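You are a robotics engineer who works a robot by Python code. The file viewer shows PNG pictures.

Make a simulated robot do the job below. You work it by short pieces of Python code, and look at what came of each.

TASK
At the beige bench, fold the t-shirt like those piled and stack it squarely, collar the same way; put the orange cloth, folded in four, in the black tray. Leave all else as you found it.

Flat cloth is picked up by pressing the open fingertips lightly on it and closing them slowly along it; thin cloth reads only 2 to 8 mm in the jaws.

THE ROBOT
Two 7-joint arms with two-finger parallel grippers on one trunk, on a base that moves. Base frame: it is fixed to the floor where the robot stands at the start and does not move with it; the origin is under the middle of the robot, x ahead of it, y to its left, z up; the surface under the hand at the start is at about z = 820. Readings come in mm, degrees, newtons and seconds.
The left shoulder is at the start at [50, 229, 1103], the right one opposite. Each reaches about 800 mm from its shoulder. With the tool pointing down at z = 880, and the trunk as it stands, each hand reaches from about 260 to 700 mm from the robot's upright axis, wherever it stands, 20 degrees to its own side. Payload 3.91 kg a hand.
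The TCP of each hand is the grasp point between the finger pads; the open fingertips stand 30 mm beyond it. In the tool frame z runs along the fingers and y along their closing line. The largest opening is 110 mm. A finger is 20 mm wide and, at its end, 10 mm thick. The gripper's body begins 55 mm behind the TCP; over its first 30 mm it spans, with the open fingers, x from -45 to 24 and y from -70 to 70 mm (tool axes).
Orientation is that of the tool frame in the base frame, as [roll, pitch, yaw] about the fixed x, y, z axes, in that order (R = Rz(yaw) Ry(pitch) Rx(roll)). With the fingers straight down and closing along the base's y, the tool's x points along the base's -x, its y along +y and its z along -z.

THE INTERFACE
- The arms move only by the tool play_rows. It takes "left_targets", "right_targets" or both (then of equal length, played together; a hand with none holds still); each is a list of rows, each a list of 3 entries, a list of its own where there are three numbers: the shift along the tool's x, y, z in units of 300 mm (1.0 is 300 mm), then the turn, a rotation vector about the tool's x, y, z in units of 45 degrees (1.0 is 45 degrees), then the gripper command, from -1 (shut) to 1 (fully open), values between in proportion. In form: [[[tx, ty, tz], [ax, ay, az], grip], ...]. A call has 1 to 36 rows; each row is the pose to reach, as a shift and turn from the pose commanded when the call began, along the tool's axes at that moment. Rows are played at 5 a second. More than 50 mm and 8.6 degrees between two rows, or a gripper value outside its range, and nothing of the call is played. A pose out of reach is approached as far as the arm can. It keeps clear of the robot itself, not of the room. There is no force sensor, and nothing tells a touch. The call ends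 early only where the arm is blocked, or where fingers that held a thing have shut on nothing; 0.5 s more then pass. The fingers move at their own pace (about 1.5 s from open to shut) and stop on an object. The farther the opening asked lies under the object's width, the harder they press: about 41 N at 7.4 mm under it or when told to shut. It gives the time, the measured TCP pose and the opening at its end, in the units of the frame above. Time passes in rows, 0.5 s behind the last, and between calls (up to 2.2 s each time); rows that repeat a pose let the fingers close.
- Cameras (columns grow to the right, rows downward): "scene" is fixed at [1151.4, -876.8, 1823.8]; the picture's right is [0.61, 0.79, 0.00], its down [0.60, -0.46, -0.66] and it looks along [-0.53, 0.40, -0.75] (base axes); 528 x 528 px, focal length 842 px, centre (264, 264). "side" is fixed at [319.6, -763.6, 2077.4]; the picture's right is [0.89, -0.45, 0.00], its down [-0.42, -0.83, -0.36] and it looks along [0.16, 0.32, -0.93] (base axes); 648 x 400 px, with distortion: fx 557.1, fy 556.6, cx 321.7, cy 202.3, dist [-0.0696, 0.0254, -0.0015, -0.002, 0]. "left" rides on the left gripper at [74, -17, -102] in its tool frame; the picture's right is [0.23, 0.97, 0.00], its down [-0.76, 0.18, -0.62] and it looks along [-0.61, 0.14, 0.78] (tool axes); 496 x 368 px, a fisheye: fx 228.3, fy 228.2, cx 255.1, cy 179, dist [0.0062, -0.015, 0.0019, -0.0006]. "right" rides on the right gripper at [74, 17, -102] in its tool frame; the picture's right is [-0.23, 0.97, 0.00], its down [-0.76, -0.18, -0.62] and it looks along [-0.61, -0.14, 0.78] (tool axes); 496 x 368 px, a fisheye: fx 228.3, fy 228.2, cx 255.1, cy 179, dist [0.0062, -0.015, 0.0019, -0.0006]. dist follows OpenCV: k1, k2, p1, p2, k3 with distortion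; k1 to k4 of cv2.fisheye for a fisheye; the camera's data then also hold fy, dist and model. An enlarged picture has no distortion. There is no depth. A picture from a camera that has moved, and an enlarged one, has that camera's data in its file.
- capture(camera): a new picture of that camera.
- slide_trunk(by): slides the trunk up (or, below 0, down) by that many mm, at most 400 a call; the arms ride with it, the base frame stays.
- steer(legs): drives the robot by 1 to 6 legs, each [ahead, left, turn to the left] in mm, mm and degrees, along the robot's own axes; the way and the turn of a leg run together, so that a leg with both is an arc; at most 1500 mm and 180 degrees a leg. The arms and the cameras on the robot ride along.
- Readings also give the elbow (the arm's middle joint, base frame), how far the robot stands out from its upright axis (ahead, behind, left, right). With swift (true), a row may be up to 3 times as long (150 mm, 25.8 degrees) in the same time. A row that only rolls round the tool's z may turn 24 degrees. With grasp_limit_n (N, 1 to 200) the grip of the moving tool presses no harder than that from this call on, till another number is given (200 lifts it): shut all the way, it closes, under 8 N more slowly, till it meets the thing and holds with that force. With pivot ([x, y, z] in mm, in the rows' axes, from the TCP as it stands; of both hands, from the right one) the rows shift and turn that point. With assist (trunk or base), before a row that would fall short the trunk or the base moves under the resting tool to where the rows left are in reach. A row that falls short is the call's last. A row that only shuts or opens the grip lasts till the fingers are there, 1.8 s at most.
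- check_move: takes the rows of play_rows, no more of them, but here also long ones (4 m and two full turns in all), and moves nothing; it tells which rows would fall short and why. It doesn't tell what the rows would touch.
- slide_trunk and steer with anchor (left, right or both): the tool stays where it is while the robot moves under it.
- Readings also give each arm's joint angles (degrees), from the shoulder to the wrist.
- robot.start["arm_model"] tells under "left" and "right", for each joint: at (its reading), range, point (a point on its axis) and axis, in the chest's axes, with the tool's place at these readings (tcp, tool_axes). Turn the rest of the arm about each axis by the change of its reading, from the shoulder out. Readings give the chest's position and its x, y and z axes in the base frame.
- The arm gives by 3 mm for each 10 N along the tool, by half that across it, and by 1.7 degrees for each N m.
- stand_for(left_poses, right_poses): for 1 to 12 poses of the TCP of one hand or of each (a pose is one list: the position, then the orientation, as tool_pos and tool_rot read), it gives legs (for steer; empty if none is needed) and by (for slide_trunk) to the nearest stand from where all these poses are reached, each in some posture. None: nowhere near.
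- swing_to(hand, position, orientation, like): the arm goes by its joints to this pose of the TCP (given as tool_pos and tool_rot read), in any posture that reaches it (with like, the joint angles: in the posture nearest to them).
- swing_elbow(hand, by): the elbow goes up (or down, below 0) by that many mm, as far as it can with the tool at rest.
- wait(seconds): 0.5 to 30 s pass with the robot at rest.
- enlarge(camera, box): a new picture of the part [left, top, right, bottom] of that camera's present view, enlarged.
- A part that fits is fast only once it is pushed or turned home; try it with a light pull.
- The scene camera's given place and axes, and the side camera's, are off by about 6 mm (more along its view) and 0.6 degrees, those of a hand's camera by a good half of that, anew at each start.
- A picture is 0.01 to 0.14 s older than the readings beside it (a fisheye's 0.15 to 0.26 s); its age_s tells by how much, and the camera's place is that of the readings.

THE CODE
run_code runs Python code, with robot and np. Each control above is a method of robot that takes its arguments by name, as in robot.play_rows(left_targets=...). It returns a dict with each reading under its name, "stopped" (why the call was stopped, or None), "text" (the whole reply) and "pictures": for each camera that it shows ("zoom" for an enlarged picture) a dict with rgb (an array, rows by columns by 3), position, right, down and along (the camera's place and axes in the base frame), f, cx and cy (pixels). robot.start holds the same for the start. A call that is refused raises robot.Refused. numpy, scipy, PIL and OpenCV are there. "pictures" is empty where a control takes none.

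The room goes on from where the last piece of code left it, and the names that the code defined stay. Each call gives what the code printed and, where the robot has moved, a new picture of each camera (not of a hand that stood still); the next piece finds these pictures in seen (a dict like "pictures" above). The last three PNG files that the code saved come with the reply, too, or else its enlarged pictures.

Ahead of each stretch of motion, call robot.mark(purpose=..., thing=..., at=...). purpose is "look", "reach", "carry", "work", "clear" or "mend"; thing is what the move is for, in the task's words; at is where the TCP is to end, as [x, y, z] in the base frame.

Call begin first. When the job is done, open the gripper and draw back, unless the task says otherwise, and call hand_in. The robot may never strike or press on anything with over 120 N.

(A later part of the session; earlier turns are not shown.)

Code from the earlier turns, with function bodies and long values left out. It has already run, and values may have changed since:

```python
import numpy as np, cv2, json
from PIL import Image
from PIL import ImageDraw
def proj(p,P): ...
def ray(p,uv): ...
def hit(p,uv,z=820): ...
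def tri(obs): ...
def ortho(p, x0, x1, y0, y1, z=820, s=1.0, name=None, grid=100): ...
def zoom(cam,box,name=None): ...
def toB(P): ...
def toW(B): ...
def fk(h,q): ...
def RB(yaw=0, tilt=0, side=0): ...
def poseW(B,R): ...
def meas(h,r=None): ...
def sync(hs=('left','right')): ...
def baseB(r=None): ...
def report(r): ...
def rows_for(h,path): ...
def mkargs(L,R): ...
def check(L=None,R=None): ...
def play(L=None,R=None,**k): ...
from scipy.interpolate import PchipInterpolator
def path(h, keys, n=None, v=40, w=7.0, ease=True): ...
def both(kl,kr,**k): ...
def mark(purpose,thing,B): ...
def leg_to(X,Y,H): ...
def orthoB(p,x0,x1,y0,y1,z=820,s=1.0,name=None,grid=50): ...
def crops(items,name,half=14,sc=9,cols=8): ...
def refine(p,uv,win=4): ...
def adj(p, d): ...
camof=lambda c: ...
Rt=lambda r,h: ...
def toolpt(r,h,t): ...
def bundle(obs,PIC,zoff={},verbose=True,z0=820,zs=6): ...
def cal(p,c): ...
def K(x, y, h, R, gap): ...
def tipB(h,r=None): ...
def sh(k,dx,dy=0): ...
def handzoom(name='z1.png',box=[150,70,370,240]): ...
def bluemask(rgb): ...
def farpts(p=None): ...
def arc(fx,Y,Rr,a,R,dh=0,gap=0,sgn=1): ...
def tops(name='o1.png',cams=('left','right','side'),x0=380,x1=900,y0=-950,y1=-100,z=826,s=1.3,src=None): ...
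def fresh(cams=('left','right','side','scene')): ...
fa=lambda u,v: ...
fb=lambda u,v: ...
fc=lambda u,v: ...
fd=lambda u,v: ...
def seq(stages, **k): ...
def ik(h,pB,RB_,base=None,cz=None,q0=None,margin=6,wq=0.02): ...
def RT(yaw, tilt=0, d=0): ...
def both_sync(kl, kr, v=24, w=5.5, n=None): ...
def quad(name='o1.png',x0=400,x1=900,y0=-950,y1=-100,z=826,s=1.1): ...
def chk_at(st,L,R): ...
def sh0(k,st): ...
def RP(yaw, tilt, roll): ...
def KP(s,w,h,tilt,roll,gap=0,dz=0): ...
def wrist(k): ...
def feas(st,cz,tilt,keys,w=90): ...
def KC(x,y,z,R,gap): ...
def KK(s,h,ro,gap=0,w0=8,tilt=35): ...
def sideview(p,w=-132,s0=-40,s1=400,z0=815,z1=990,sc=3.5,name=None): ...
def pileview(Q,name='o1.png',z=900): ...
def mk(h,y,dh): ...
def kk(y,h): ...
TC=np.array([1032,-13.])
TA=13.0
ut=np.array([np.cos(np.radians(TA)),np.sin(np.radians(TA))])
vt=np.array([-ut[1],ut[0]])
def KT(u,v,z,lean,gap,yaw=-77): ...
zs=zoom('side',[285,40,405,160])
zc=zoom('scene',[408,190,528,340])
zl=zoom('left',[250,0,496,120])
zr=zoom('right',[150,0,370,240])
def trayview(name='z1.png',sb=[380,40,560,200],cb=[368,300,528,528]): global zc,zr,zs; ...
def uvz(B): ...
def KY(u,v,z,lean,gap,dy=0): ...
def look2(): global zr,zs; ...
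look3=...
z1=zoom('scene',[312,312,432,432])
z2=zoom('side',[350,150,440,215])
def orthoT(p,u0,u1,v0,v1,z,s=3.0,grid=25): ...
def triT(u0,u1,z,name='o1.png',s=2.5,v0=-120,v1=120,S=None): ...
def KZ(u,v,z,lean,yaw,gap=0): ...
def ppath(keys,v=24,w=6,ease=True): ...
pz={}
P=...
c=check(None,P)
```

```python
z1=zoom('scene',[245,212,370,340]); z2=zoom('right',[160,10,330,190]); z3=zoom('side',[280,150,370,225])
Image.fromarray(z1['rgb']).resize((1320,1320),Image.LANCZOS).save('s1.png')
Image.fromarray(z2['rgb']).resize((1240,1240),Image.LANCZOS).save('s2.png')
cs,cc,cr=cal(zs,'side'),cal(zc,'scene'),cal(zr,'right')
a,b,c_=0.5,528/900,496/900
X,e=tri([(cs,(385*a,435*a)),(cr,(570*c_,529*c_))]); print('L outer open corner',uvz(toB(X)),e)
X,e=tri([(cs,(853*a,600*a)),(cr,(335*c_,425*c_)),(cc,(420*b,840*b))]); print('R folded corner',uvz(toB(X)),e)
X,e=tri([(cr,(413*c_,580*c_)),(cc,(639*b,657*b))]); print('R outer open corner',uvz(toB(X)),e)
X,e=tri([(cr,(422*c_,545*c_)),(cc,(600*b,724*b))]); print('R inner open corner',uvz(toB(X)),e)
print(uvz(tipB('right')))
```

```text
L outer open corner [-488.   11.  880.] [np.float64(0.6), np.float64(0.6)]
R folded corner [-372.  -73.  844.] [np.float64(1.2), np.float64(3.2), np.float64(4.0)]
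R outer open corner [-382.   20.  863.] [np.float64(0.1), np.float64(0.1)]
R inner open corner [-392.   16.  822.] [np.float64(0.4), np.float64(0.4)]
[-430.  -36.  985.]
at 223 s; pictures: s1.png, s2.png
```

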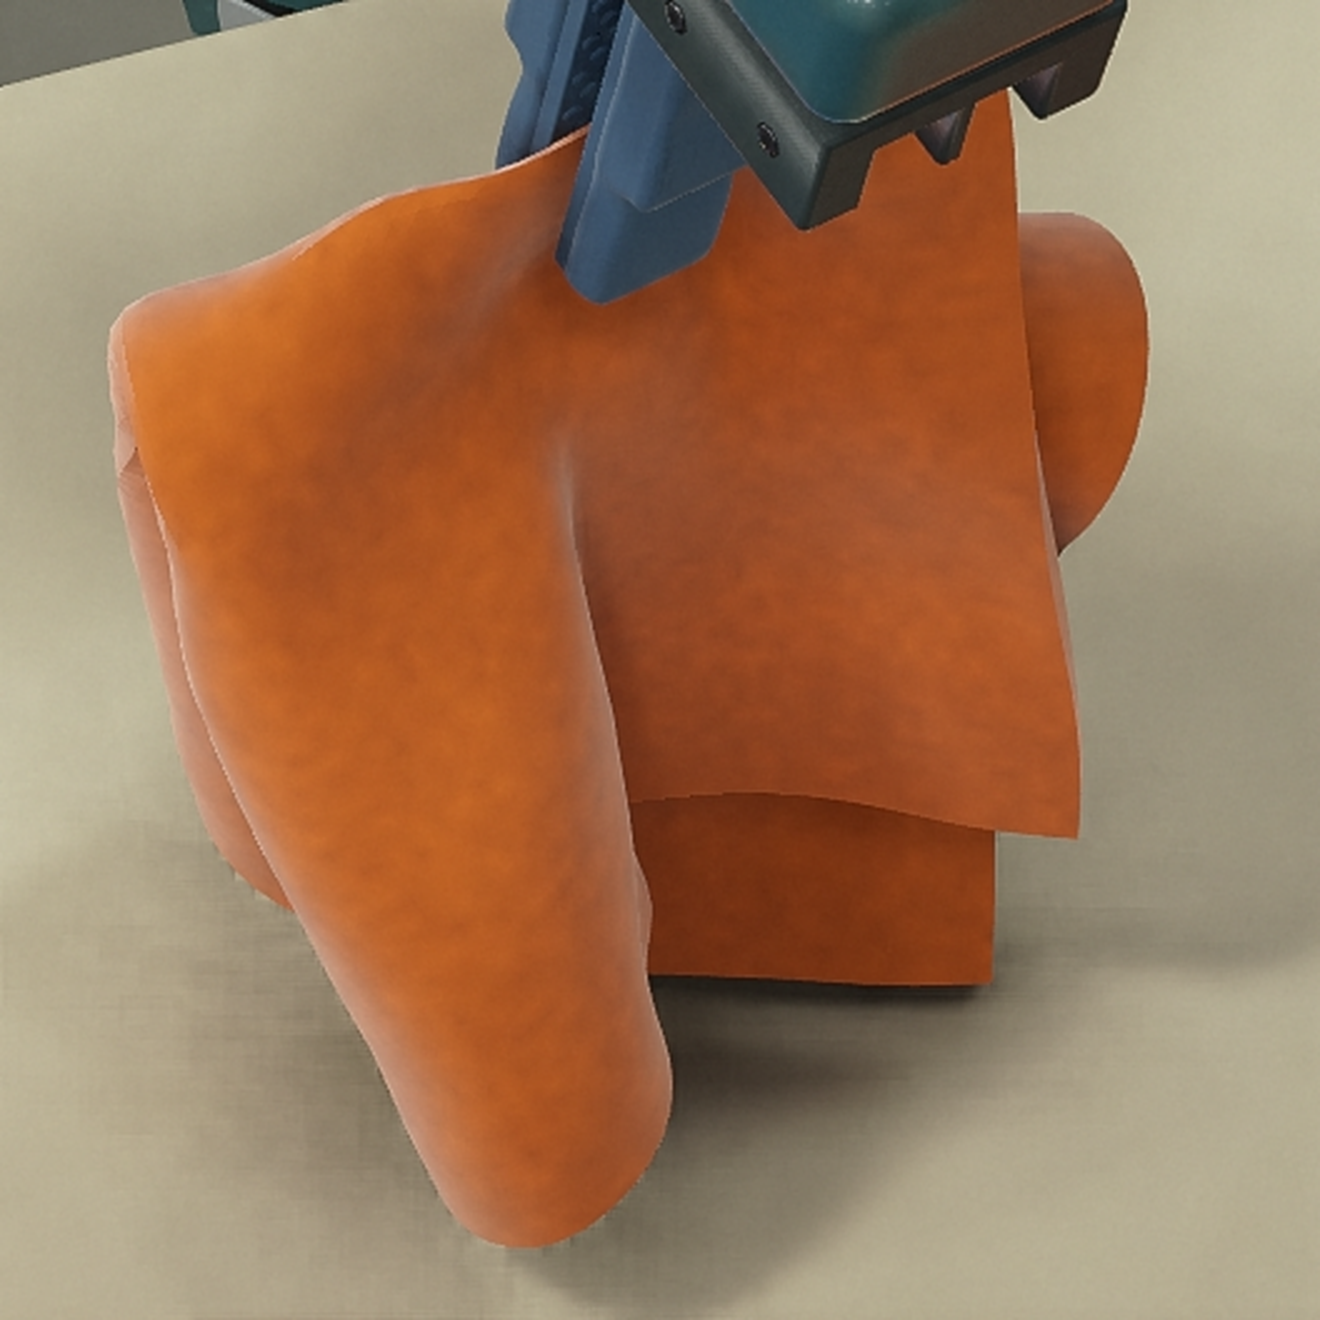

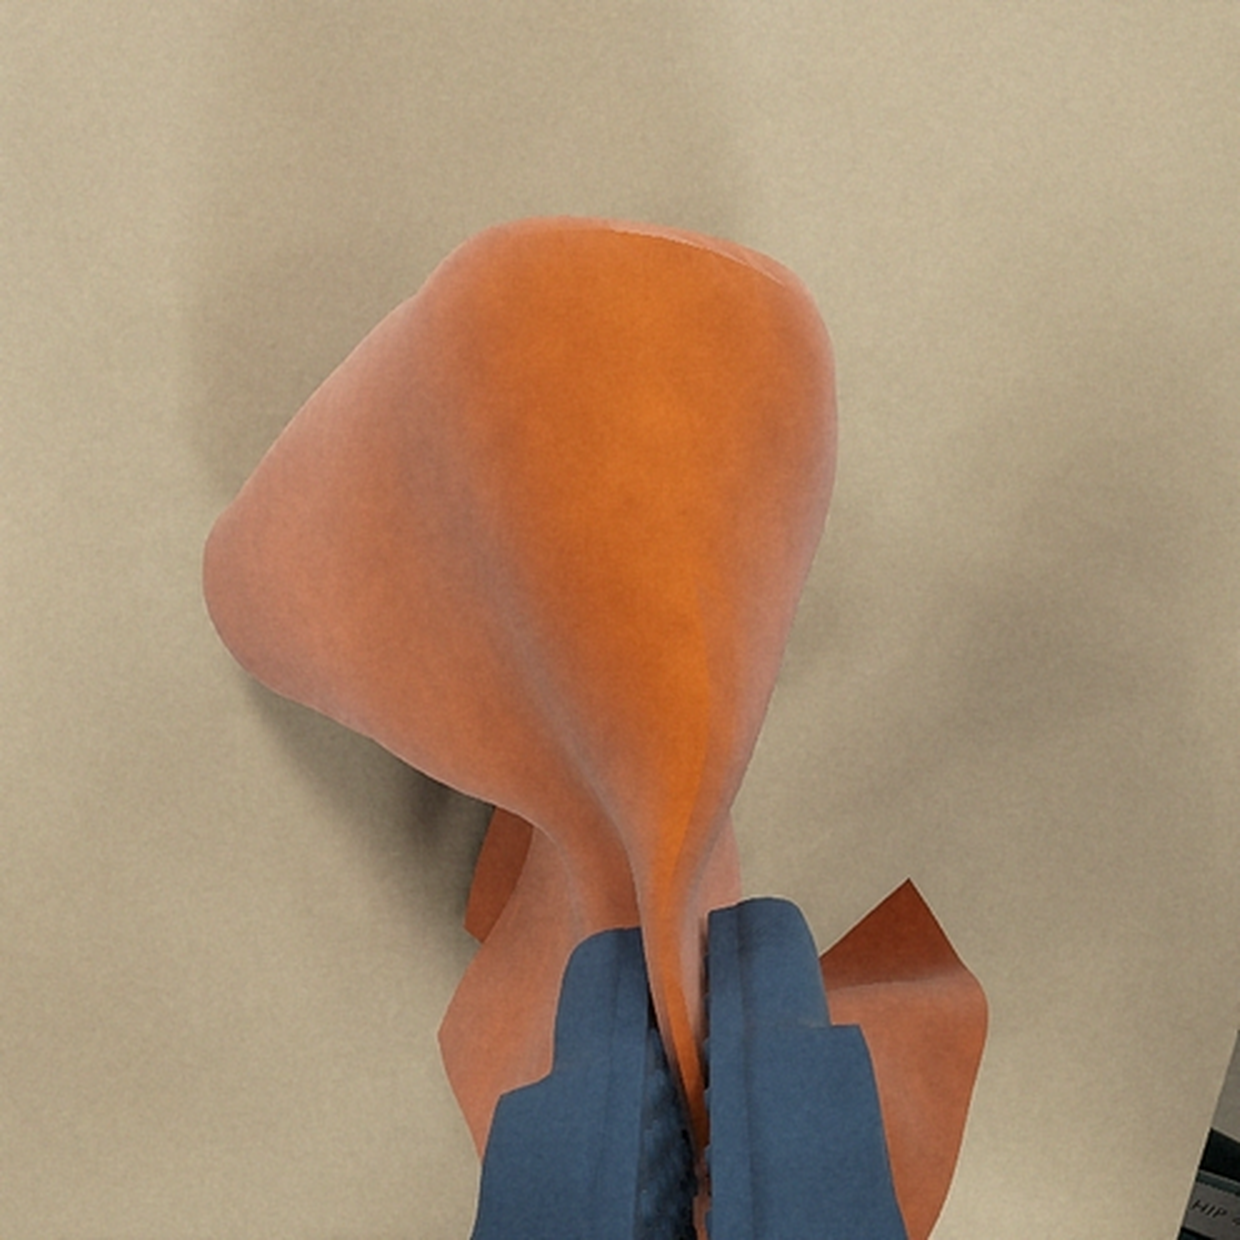

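```python
RL=RT(105,58,-75)
kr=[KC(660,-80,1050,RT(80,-5,13),0),KC(700,10,1092,RB(48),0)]
kl=[KC(700,290,1000,RT(104,30,-75),70),KC(660,190,1040,RL,56)]
L,R=both_sync(kl,kr,v=24,w=5.5); print(len(L))
c=check(L,R)
if 'every row' in c['text']:
    mark('mend','orange cloth',L[-1][0]); r=play(L,R)
    def look4(t,name='z1.png',lb=[90,0,400,260],rb=[90,0,400,260],k=1.0):
        global zs,zc,zr,zl
        t=toW(np.array(t,float)); F=fresh(('side','scene')); us=proj(F['side'],t); uc=proj(F['scene'],t)
        w,h=int(160*k),int(130*k); x0=int(min(max(us[0]-w/2,0),648-w)); y0=int(min(max(us[1]-h/2,0),400-h)); sb=[x0,y0,x0+w,y0+h]
        w=int(220*k); x0=int(min(max(uc[0]-w/2,0),528-w)); y0=int(min(max(uc[1]-w/2,0),528-w)); cb=[x0,y0,x0+w,y0+w]
        zs=zoom('side',sb); zc=zoom('scene',cb); zr=zoom('right',rb); zl=zoom('left',lb)
        W=Image.new('RGB',(1800,1800))
        W.paste(Image.fromarray(zc['rgb']).resize((900,900),Image.LANCZOS),(0,0)); W.paste(Image.fromarray(zr['rgb']).resize((900,900),Image.LANCZOS),(900,0))
        W.paste(Image.fromarray(zl['rgb']).resize((900,900),Image.LANCZOS),(900,900))
        W.paste(Image.fromarray(zs['rgb']).resize((1296,796),Image.LANCZOS).crop((198,0,1098,796)),(0,900)); W.save(name)
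    def ob(x,y):
        # pixel of the 4-picture sheet -> (camera, pixel)
        if x<900 and y<900: return (cal(zc,'scene'),(x*528/900,y*528/900))
        if y<900: return (cal(zr,'right'),((x-900)*496/900,y*496/900))
        if x<900: return (cal(zs,'side'),((x+198)/2,(y-900)/2))
        return (cal(zl,'left'),((x-900)*496/900,(y-900)*496/900))
    def T(*pts): X,e=tri([ob(*p) for p in pts]); return toB(X).round(1),[float(x) for x in e]
    look4([700,40,1010])
```

```text
15
every row is in reach
t 226.5 stopped None base [260.7 100.9  12.5] chest z 1201.0
  left [ 653.6  214.8 1064.5] err [0.2 0.2 1. ] [ 0.2  0.2 -0.1] gap 56.9 q [ 87.  50. -93. 116. -61.  34. -39.] elbow [ 420.  600. 1189.]
  right [ 700.1    9.8 1122.9] err [ 0.1 -0.2  0.9] [ 0.1  0.1 -0. ] gap 4.5 q [  97.   47.  -77.  111.  101. -105.   31.] elbow [ 623. -270. 1232.]
at 228 s; pictures: scene, right, left, side, z1.png
```

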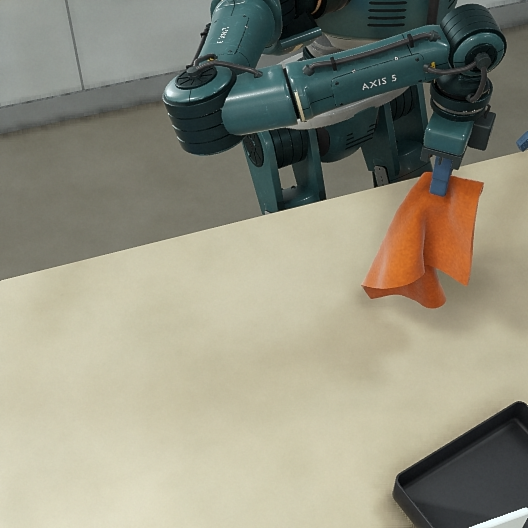

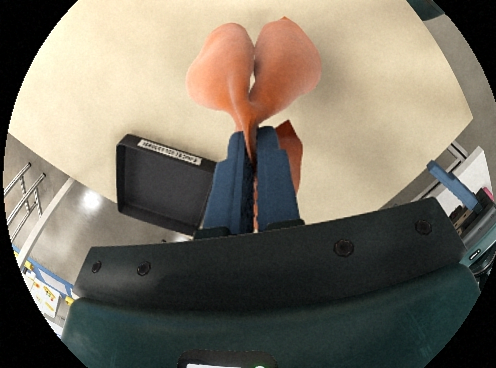

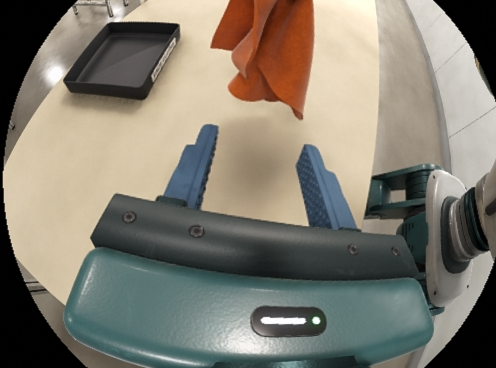

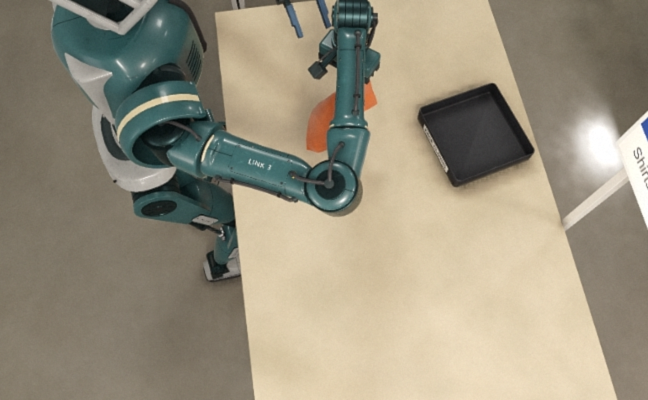

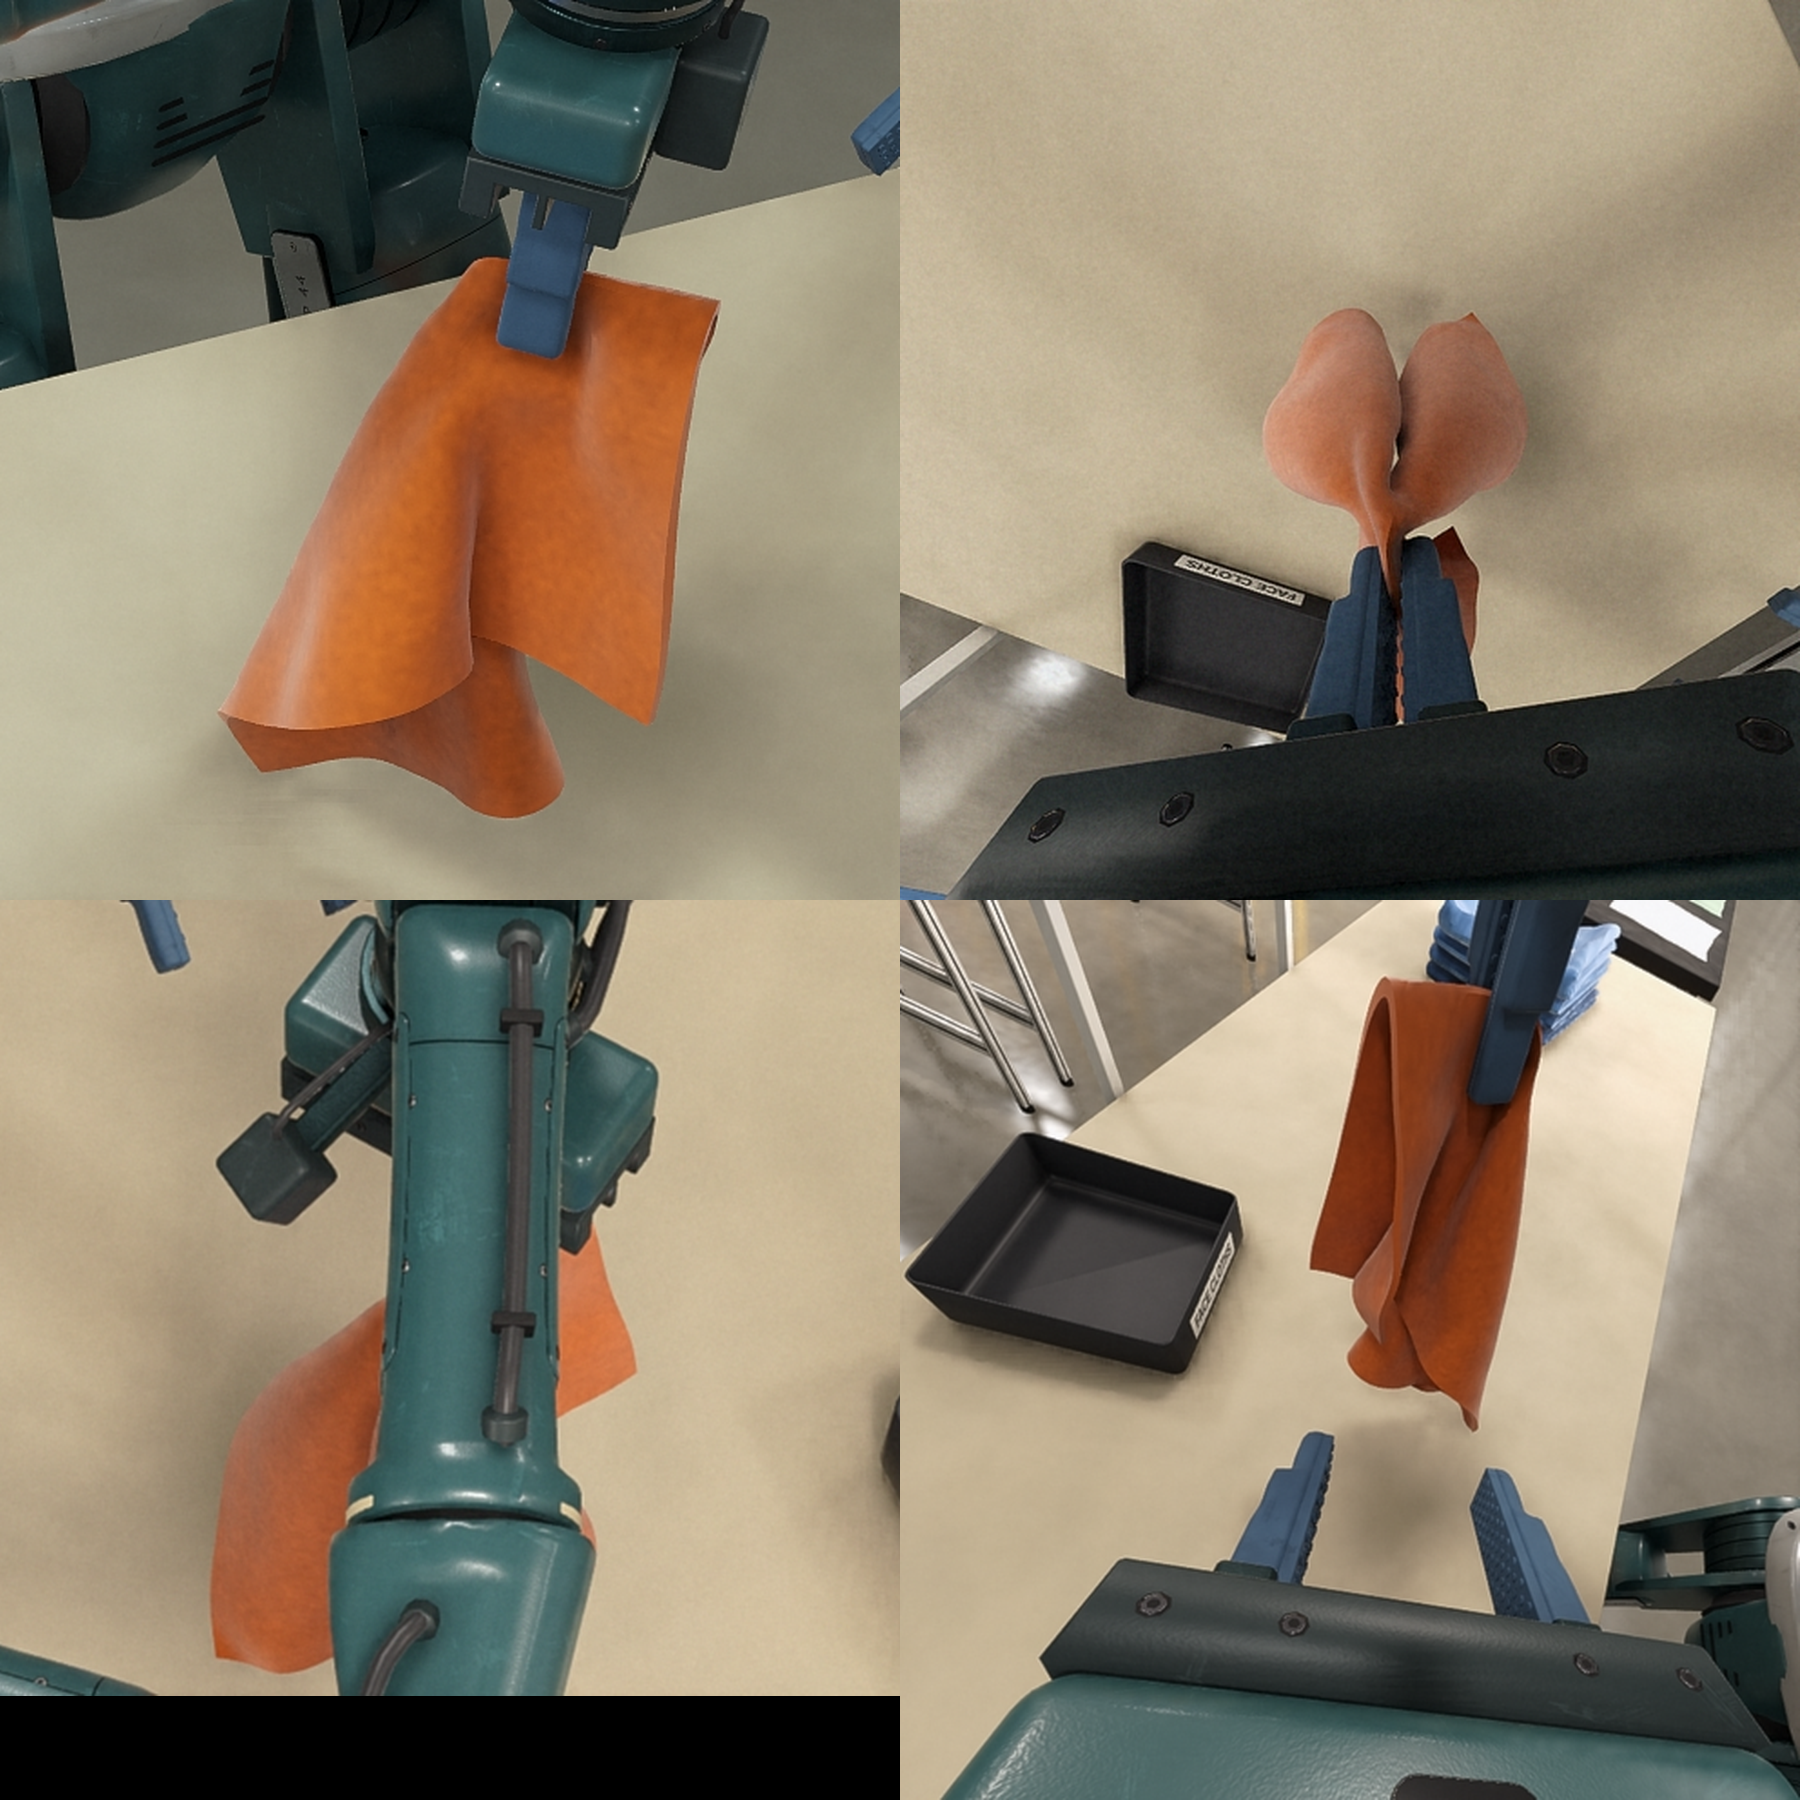

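```python
print('A_R',T((651,725),(636,1371),(1311,1268)))
print('A_L',T((1385,1340),(1452,528)))
print('top',T((718,300),(1383,980)))
print('low corner',T((1474,1430),(1473,313),(217,1658)))
print('tips',tipB('right'),tipB('left'))
z=zoom('left',[200,0,330,130]); Image.fromarray(z['rgb']).resize((1240,1240),Image.LANCZOS).save('s1.png')
z2=zoom('right',[240,90,340,190]); Image.fromarray(z2['rgb']).resize((992,992),Image.LANCZOS).save('s2.png')
```

```text
A_R (array([777.4,  31.9, 972.4]), [1.2, 1.0, 0.4])
A_L (array([710.9,  60.1, 970.9]), [1.2, 1.2])
top (array([ 735.5,   49.4, 1113.5]), [3.6, 3.6])
low corner (array([612. ,   4.8, 849.2]), [3.4, 7.8, 6.0])
tips [ 700.1    9.9 1092.9] [ 660.1  190.3 1048.5]
at 230 s; pictures: s1.png, s2.png
```

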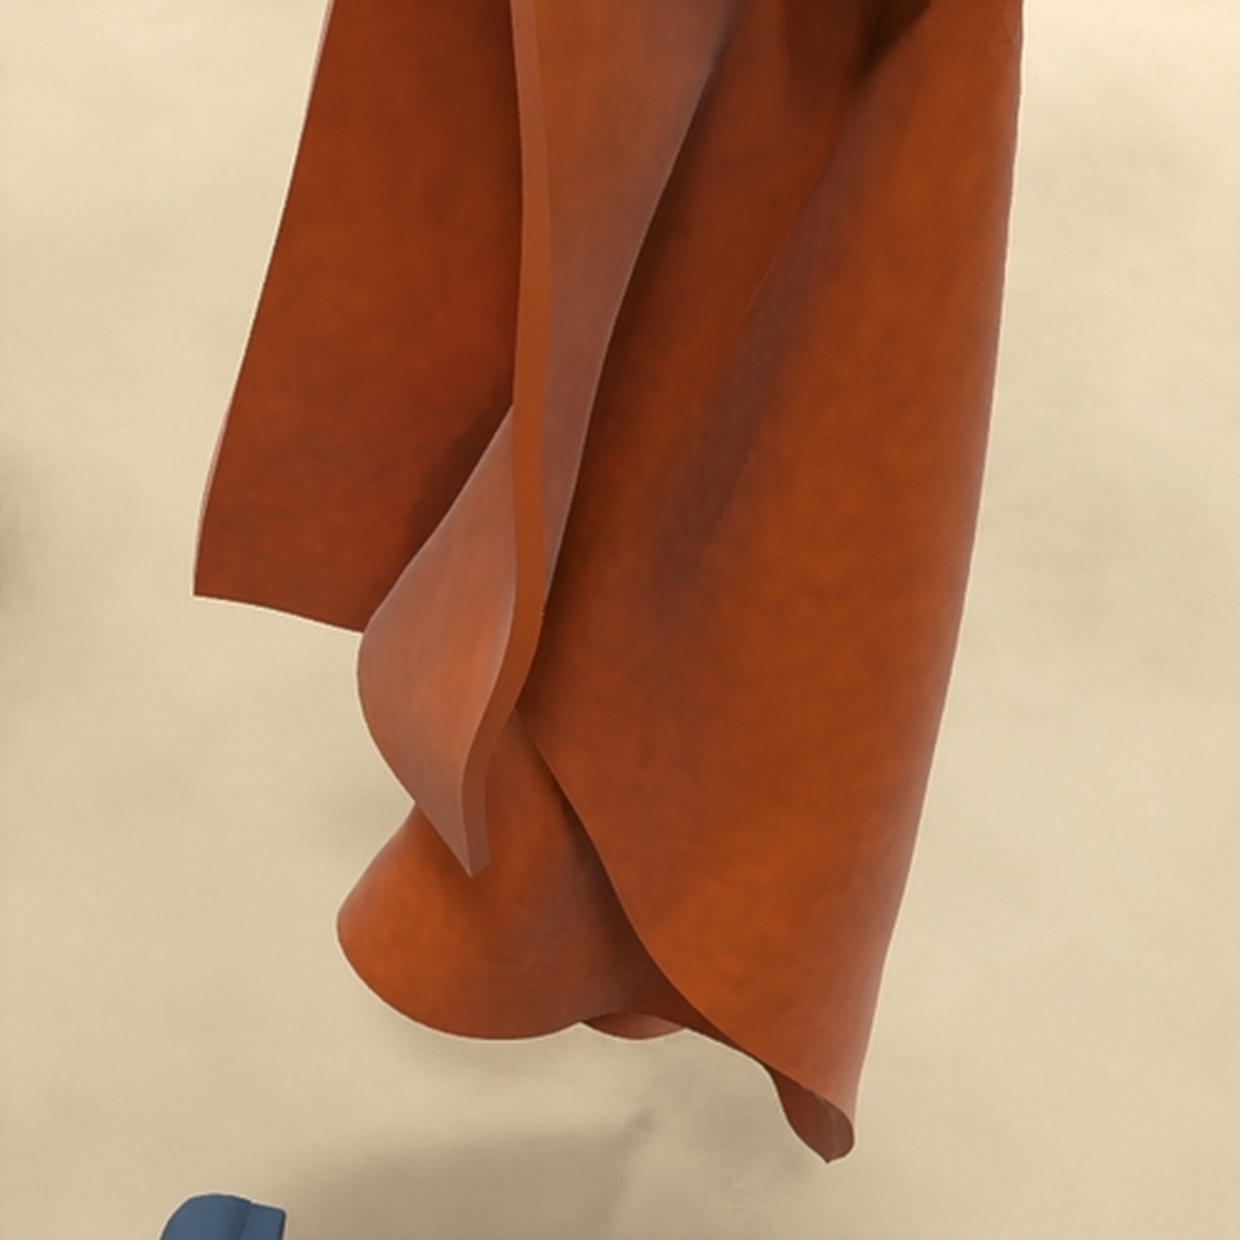

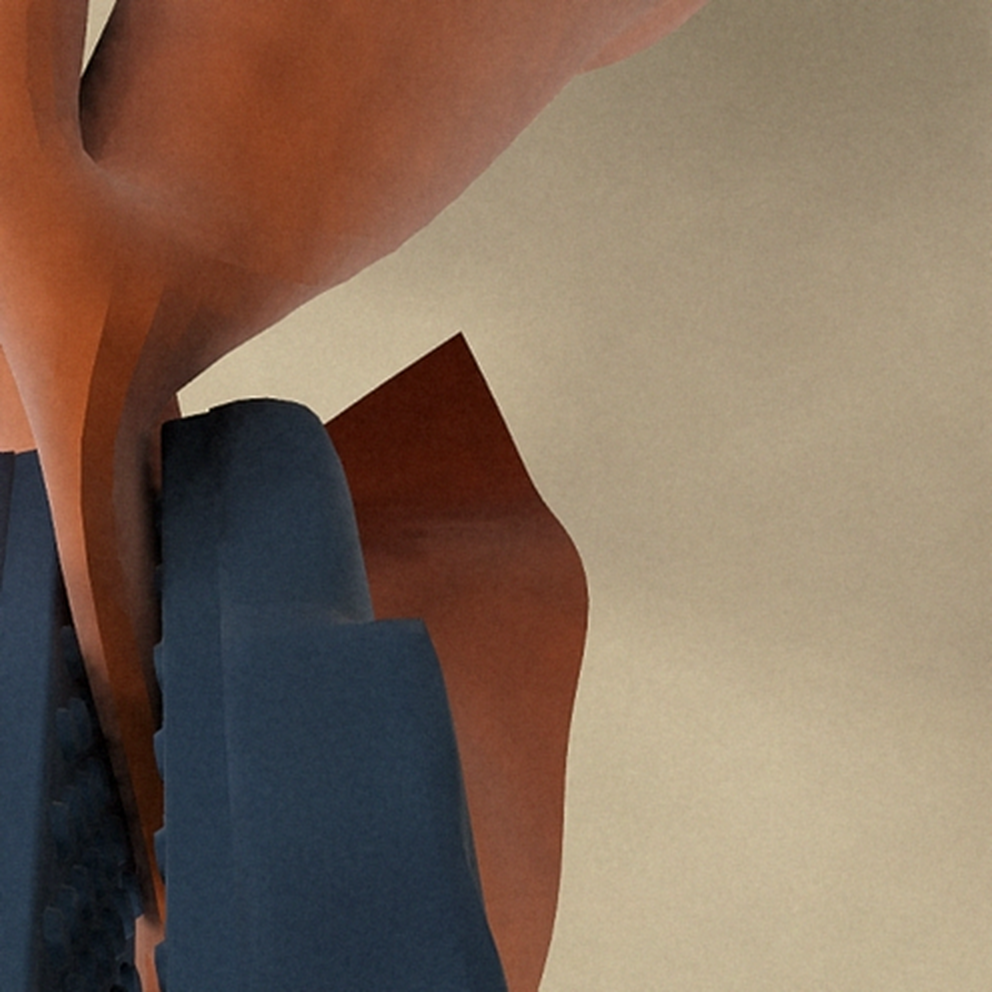

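```python
cl,cr=cal(z,'left'),cal(z2,'right')
Lp=np.array([(525,0),(535,250),(528,450),(530,600),(505,690),(478,770),(477,870)],float)*496/1240
Lc=np.concatenate([np.linspace(Lp[i],Lp[i+1],30) for i in range(len(Lp)-1)])
for uv in [(461,333),(510,435),(545,503),(585,570),(585,650),(567,770),(563,880),(545,990)]:
    best=min((tri([(cr,np.array(uv)/2),(cl,q)]) for q in Lc),key=lambda t:t[1][0]); print(uv,toB(best[0]).round(0),best[1])
Lp=np.array([(470,875),(400,770),(362,690),(375,610),(440,520),(510,410)],float)*496/1240
Lc=np.concatenate([np.linspace(Lp[i],Lp[i+1],30) for i in range(len(Lp)-1)])
for uv in [(400,375),(330,423)]:
    best=min((tri([(cr,np.array(uv)/2),(cl,q)]) for q in Lc),key=lambda t:t[1][0]); print('side',uv,toB(best[0]).round(0),best[1])
print(toB(cl['position']),toB(cr['position']))
```

```text
(461, 333) [708.  63. 969.] [np.float64(0.5), np.float64(0.5)]
(510, 435) [709.  69. 987.] [np.float64(0.0), np.float64(0.0)]
(545, 503) [ 709.   71. 1001.] [np.float64(0.0), np.float64(0.0)]
(585, 570) [ 707.   72. 1019.] [np.float64(0.0), np.float64(0.0)]
(585, 650) [ 709.   70. 1035.] [np.float64(0.0), np.float64(0.0)]
(567, 770) [ 713.   67. 1053.] [np.float64(0.1), np.float64(0.1)]
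(563, 880) [ 716.   66. 1067.] [np.float64(0.1), np.float64(0.1)]
(545, 990) [ 720.   65. 1080.] [np.float64(0.1), np.float64(0.1)]
side (400, 375) [716.  60. 970.] [np.float64(0.0), np.float64(0.0)]
side (330, 423) [725.  55. 973.] [np.float64(0.1), np.float64(0.1)]
[ 661.4  262.9 1182.2] [ 645.2  -28.6 1211.2]
at 230 s; pictures: none, as the robot has not moved
```

```python
def KX(x,y,z,R,gap): return (np.array([x,y,z],float)-30*R[:,2],R,gap)
RG=RT(127,87,-53)
P=path('left',[KX(666,138,1010,RT(120,78,-60),46),KX(695,90,996,RG,42),KX(725,50,994,RG,42)],v=20,w=5); print(len(P))
c=check(P,None)
if 'every row' in c['text']:
    mark('mend','orange cloth',P[-1][0]); r=play(P,None); look4([710,50,1010],lb=[150,20,370,240],rb=[170,60,370,260],k=0.8)
```

```text
14
every row is in reach
t 233.0 stopped None base [260.7 100.9  12.5] chest z 1199.4
  left [706.   74.  996.2] err [-1.   0.1  0.6] [-0.  -0.2  0.1] gap 41.0 q [  83.   19. -120.  106.  -56.  -36.  -43.] elbow [ 529.  479. 1153.]
  right [ 700.     9.7 1122.5] err [-0.  -0.3  0.5] [0.1 0.1 0.1] gap 4.5 q [  97.   47.  -77.  111.  101. -105.   30.] elbow [ 623. -270. 1231.]
at 233 s; pictures: scene, left, side, z1.png
```

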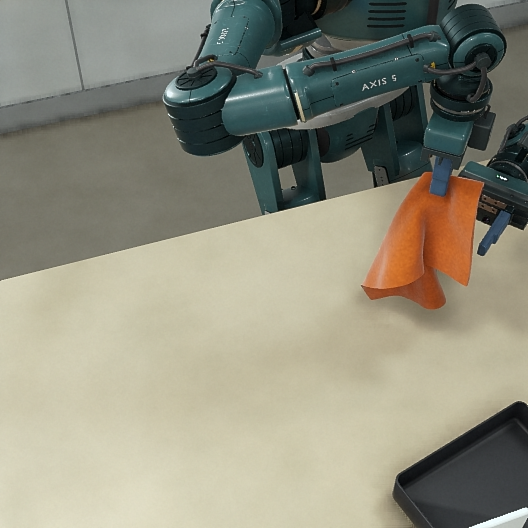

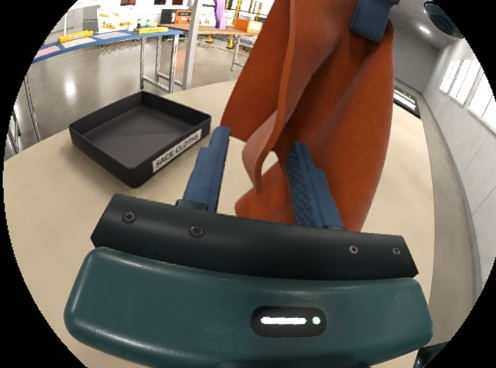

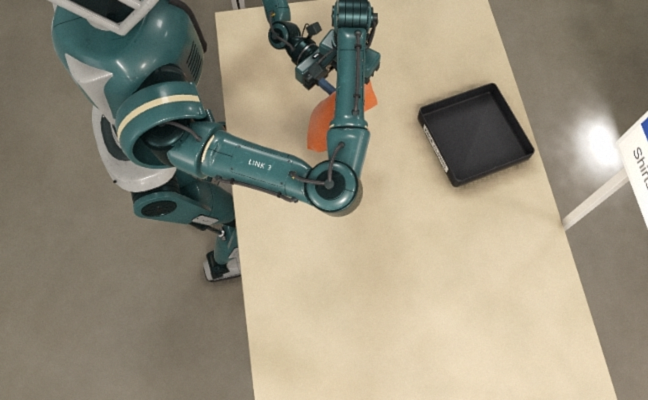

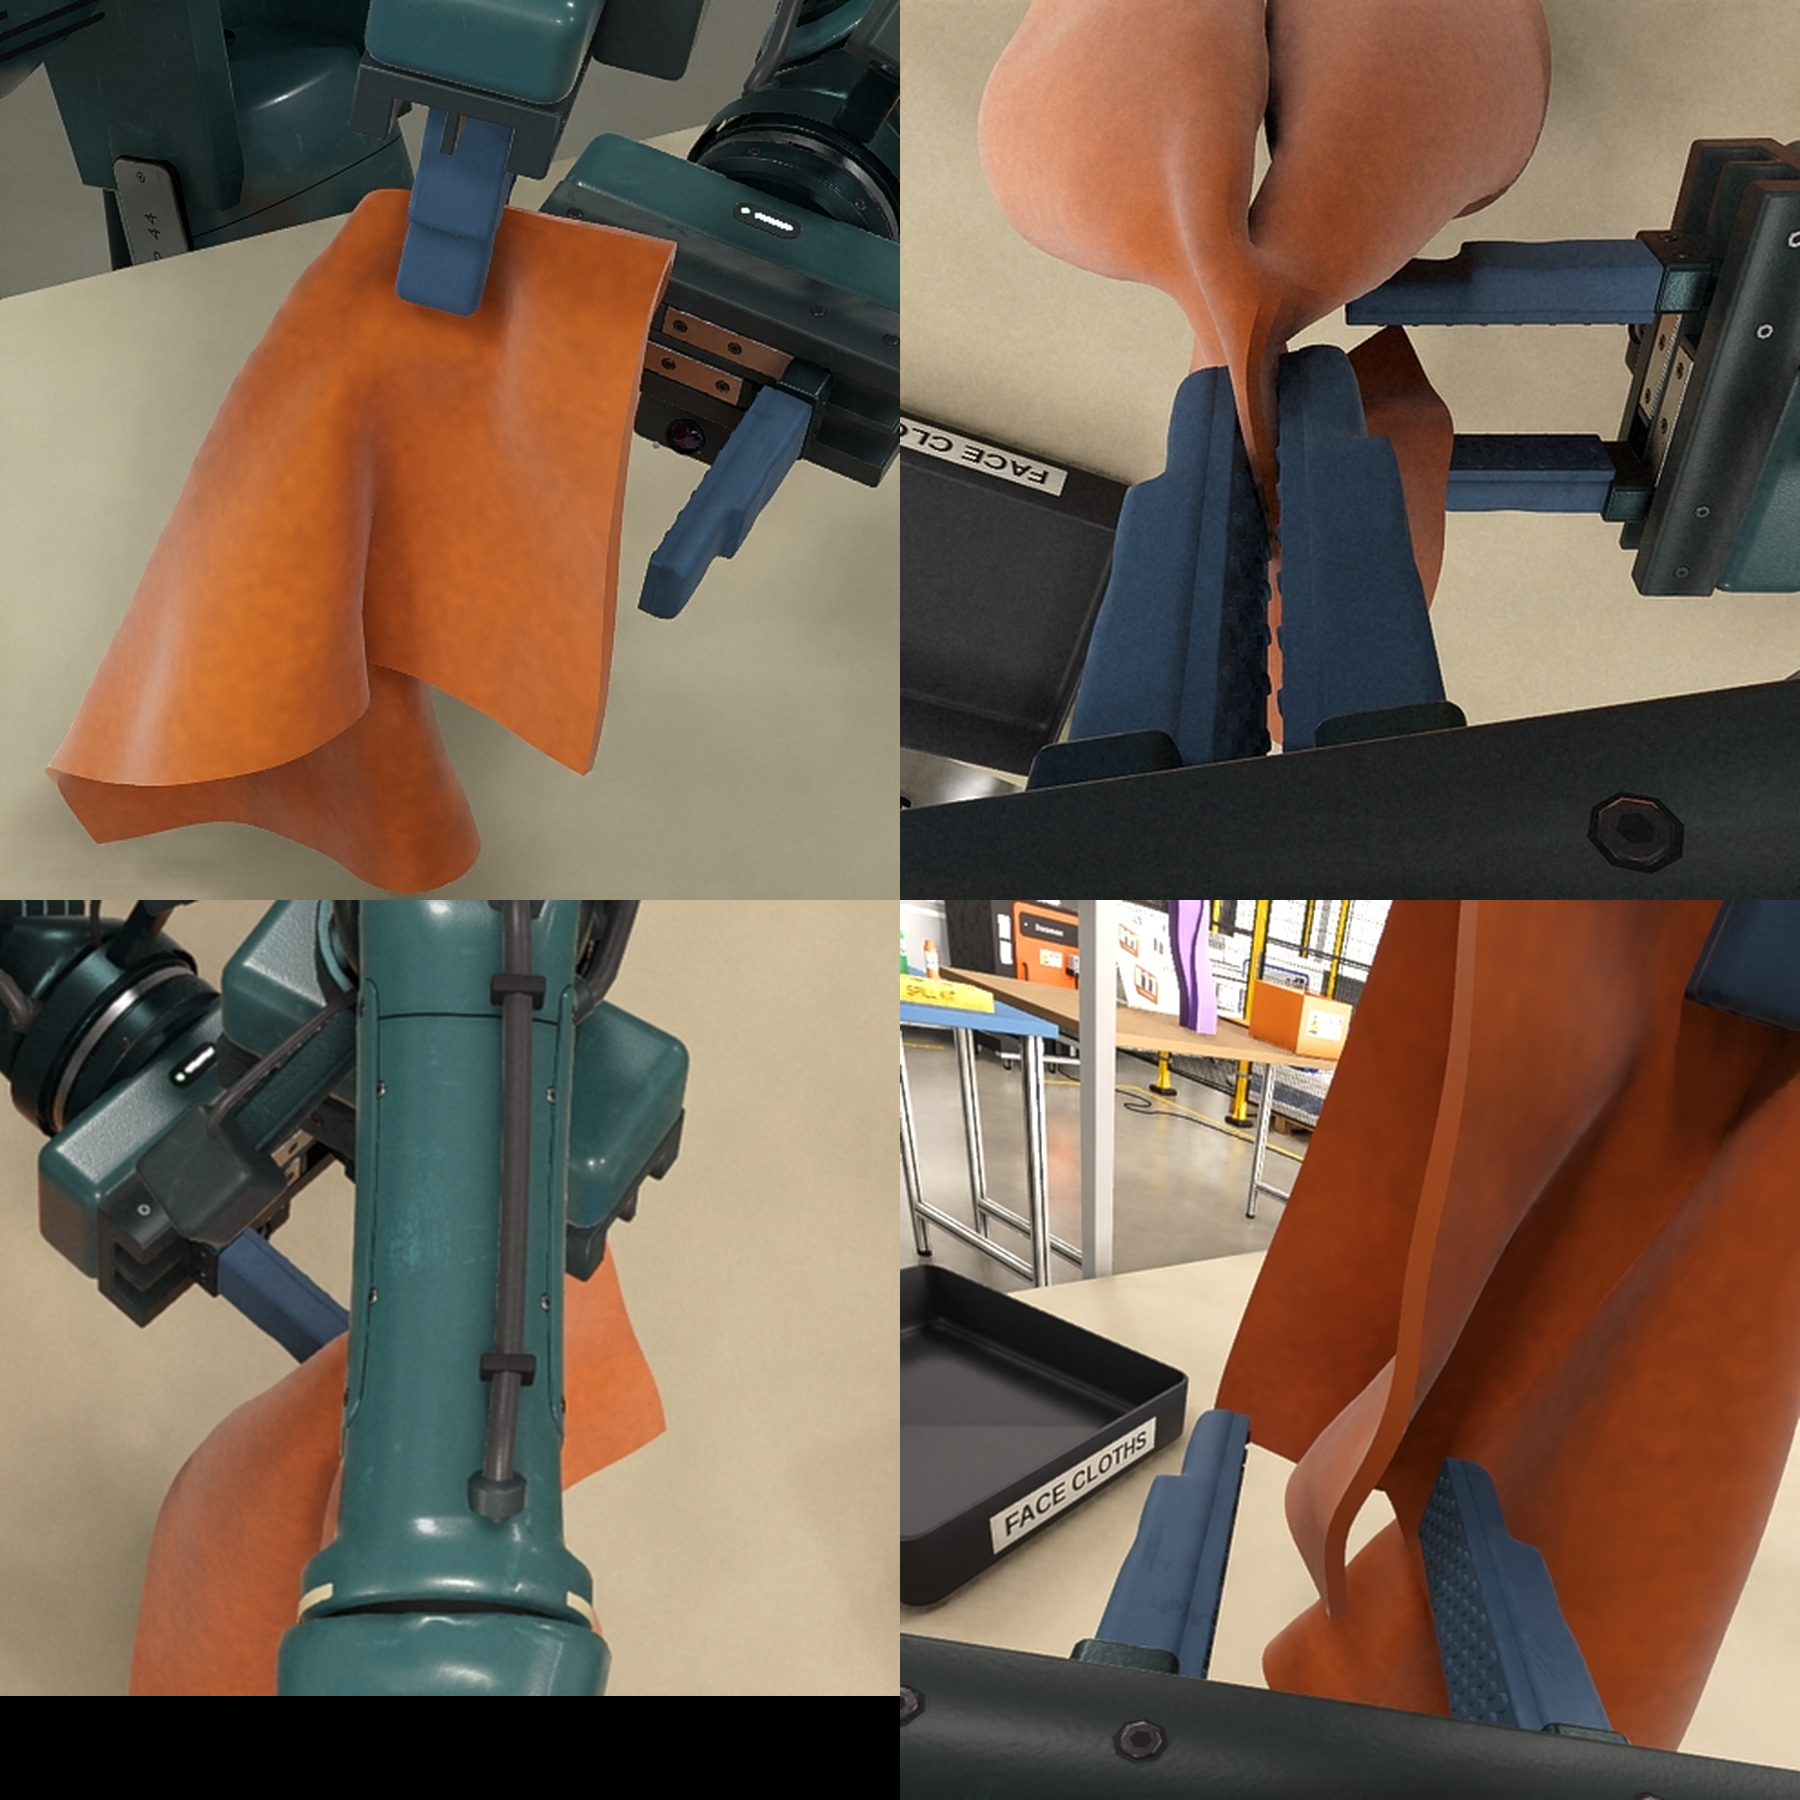

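```python
P=[KX(727,47,994,RG,22),KX(728,45.5,994,RG,0),KX(728,45.5,994,RG,0)]
r=play(P,None); handzoom('z2.png',[170,60,340,230])
if 0.5<r['left_finger_gap']<4.5:
    RH=RT(103,55,13); RR=RT(-80,68,100)
    kl=[KX(722,58,1000,RG,0),KX(700,105,1050,RT(120,74,-40),0),KX(700,110,1170,RT(108,58,-5),0),KX(720,90,1258,RH,0)]
    kr=[KX(700,9,1096,RB(48),40),KX(706,-40,1116,RT(32,4,100),56),KX(718,-105,1085,RT(-25,32,100),56),KX(725,-120,1025,RR,56)]
    L,R=both_sync(kl,kr,v=26,w=6.2)
    R=[(k[0],k[1],max(k[2],40)) for k in R]; print(len(L))
    c=check(L,R)
    if 'every row' in c['text']:
        mark('mend','orange cloth',L[-1][0]); r=play(L,R); look4([730,50,1020],rb=[60,0,420,300],k=1.2)
```

```text
t 233.8 stopped None base [260.7 100.9  12.5] chest z 1199.4
  left [710.1  69.3 996.3] err [ 0.1 -0.2  0.7] [-0.  -0.2  0.1] gap 3.0 q [  83.   18. -119.  104.  -56.  -36.  -43.] elbow [ 532.  475. 1152.]
  right [ 700.1    9.4 1122.4] err [ 0.1 -0.6  0.4] [0.1 0.1 0.1] gap 4.5 q [  97.   47.  -77.  111.  101. -105.   30.] elbow [ 623. -270. 1231.]
33
every row is in reach
t 241.3 stopped None base [260.7 100.9  12.5] chest z 1198.9
  left [ 695.7   84.5 1275. ] err [-0.3  0.1 -0.2] [-0.1 -0.2 -0.3] gap 2.9 q [ 150.   -7. -107.   94.   93.  -72. -170.] elbow [ 425.  316. 1460.]
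  right [ 730.4 -147.9 1036.2] err [ 0.6 -0.6 -0. ] [ 0.1 -0.1  0. ] gap 56.9 q [ 72.  83. -86.  89. 158. -76.  80.] elbow [ 480. -397. 1182.]
at 243 s; pictures: scene, right, left, side, z2.png, z1.png
```

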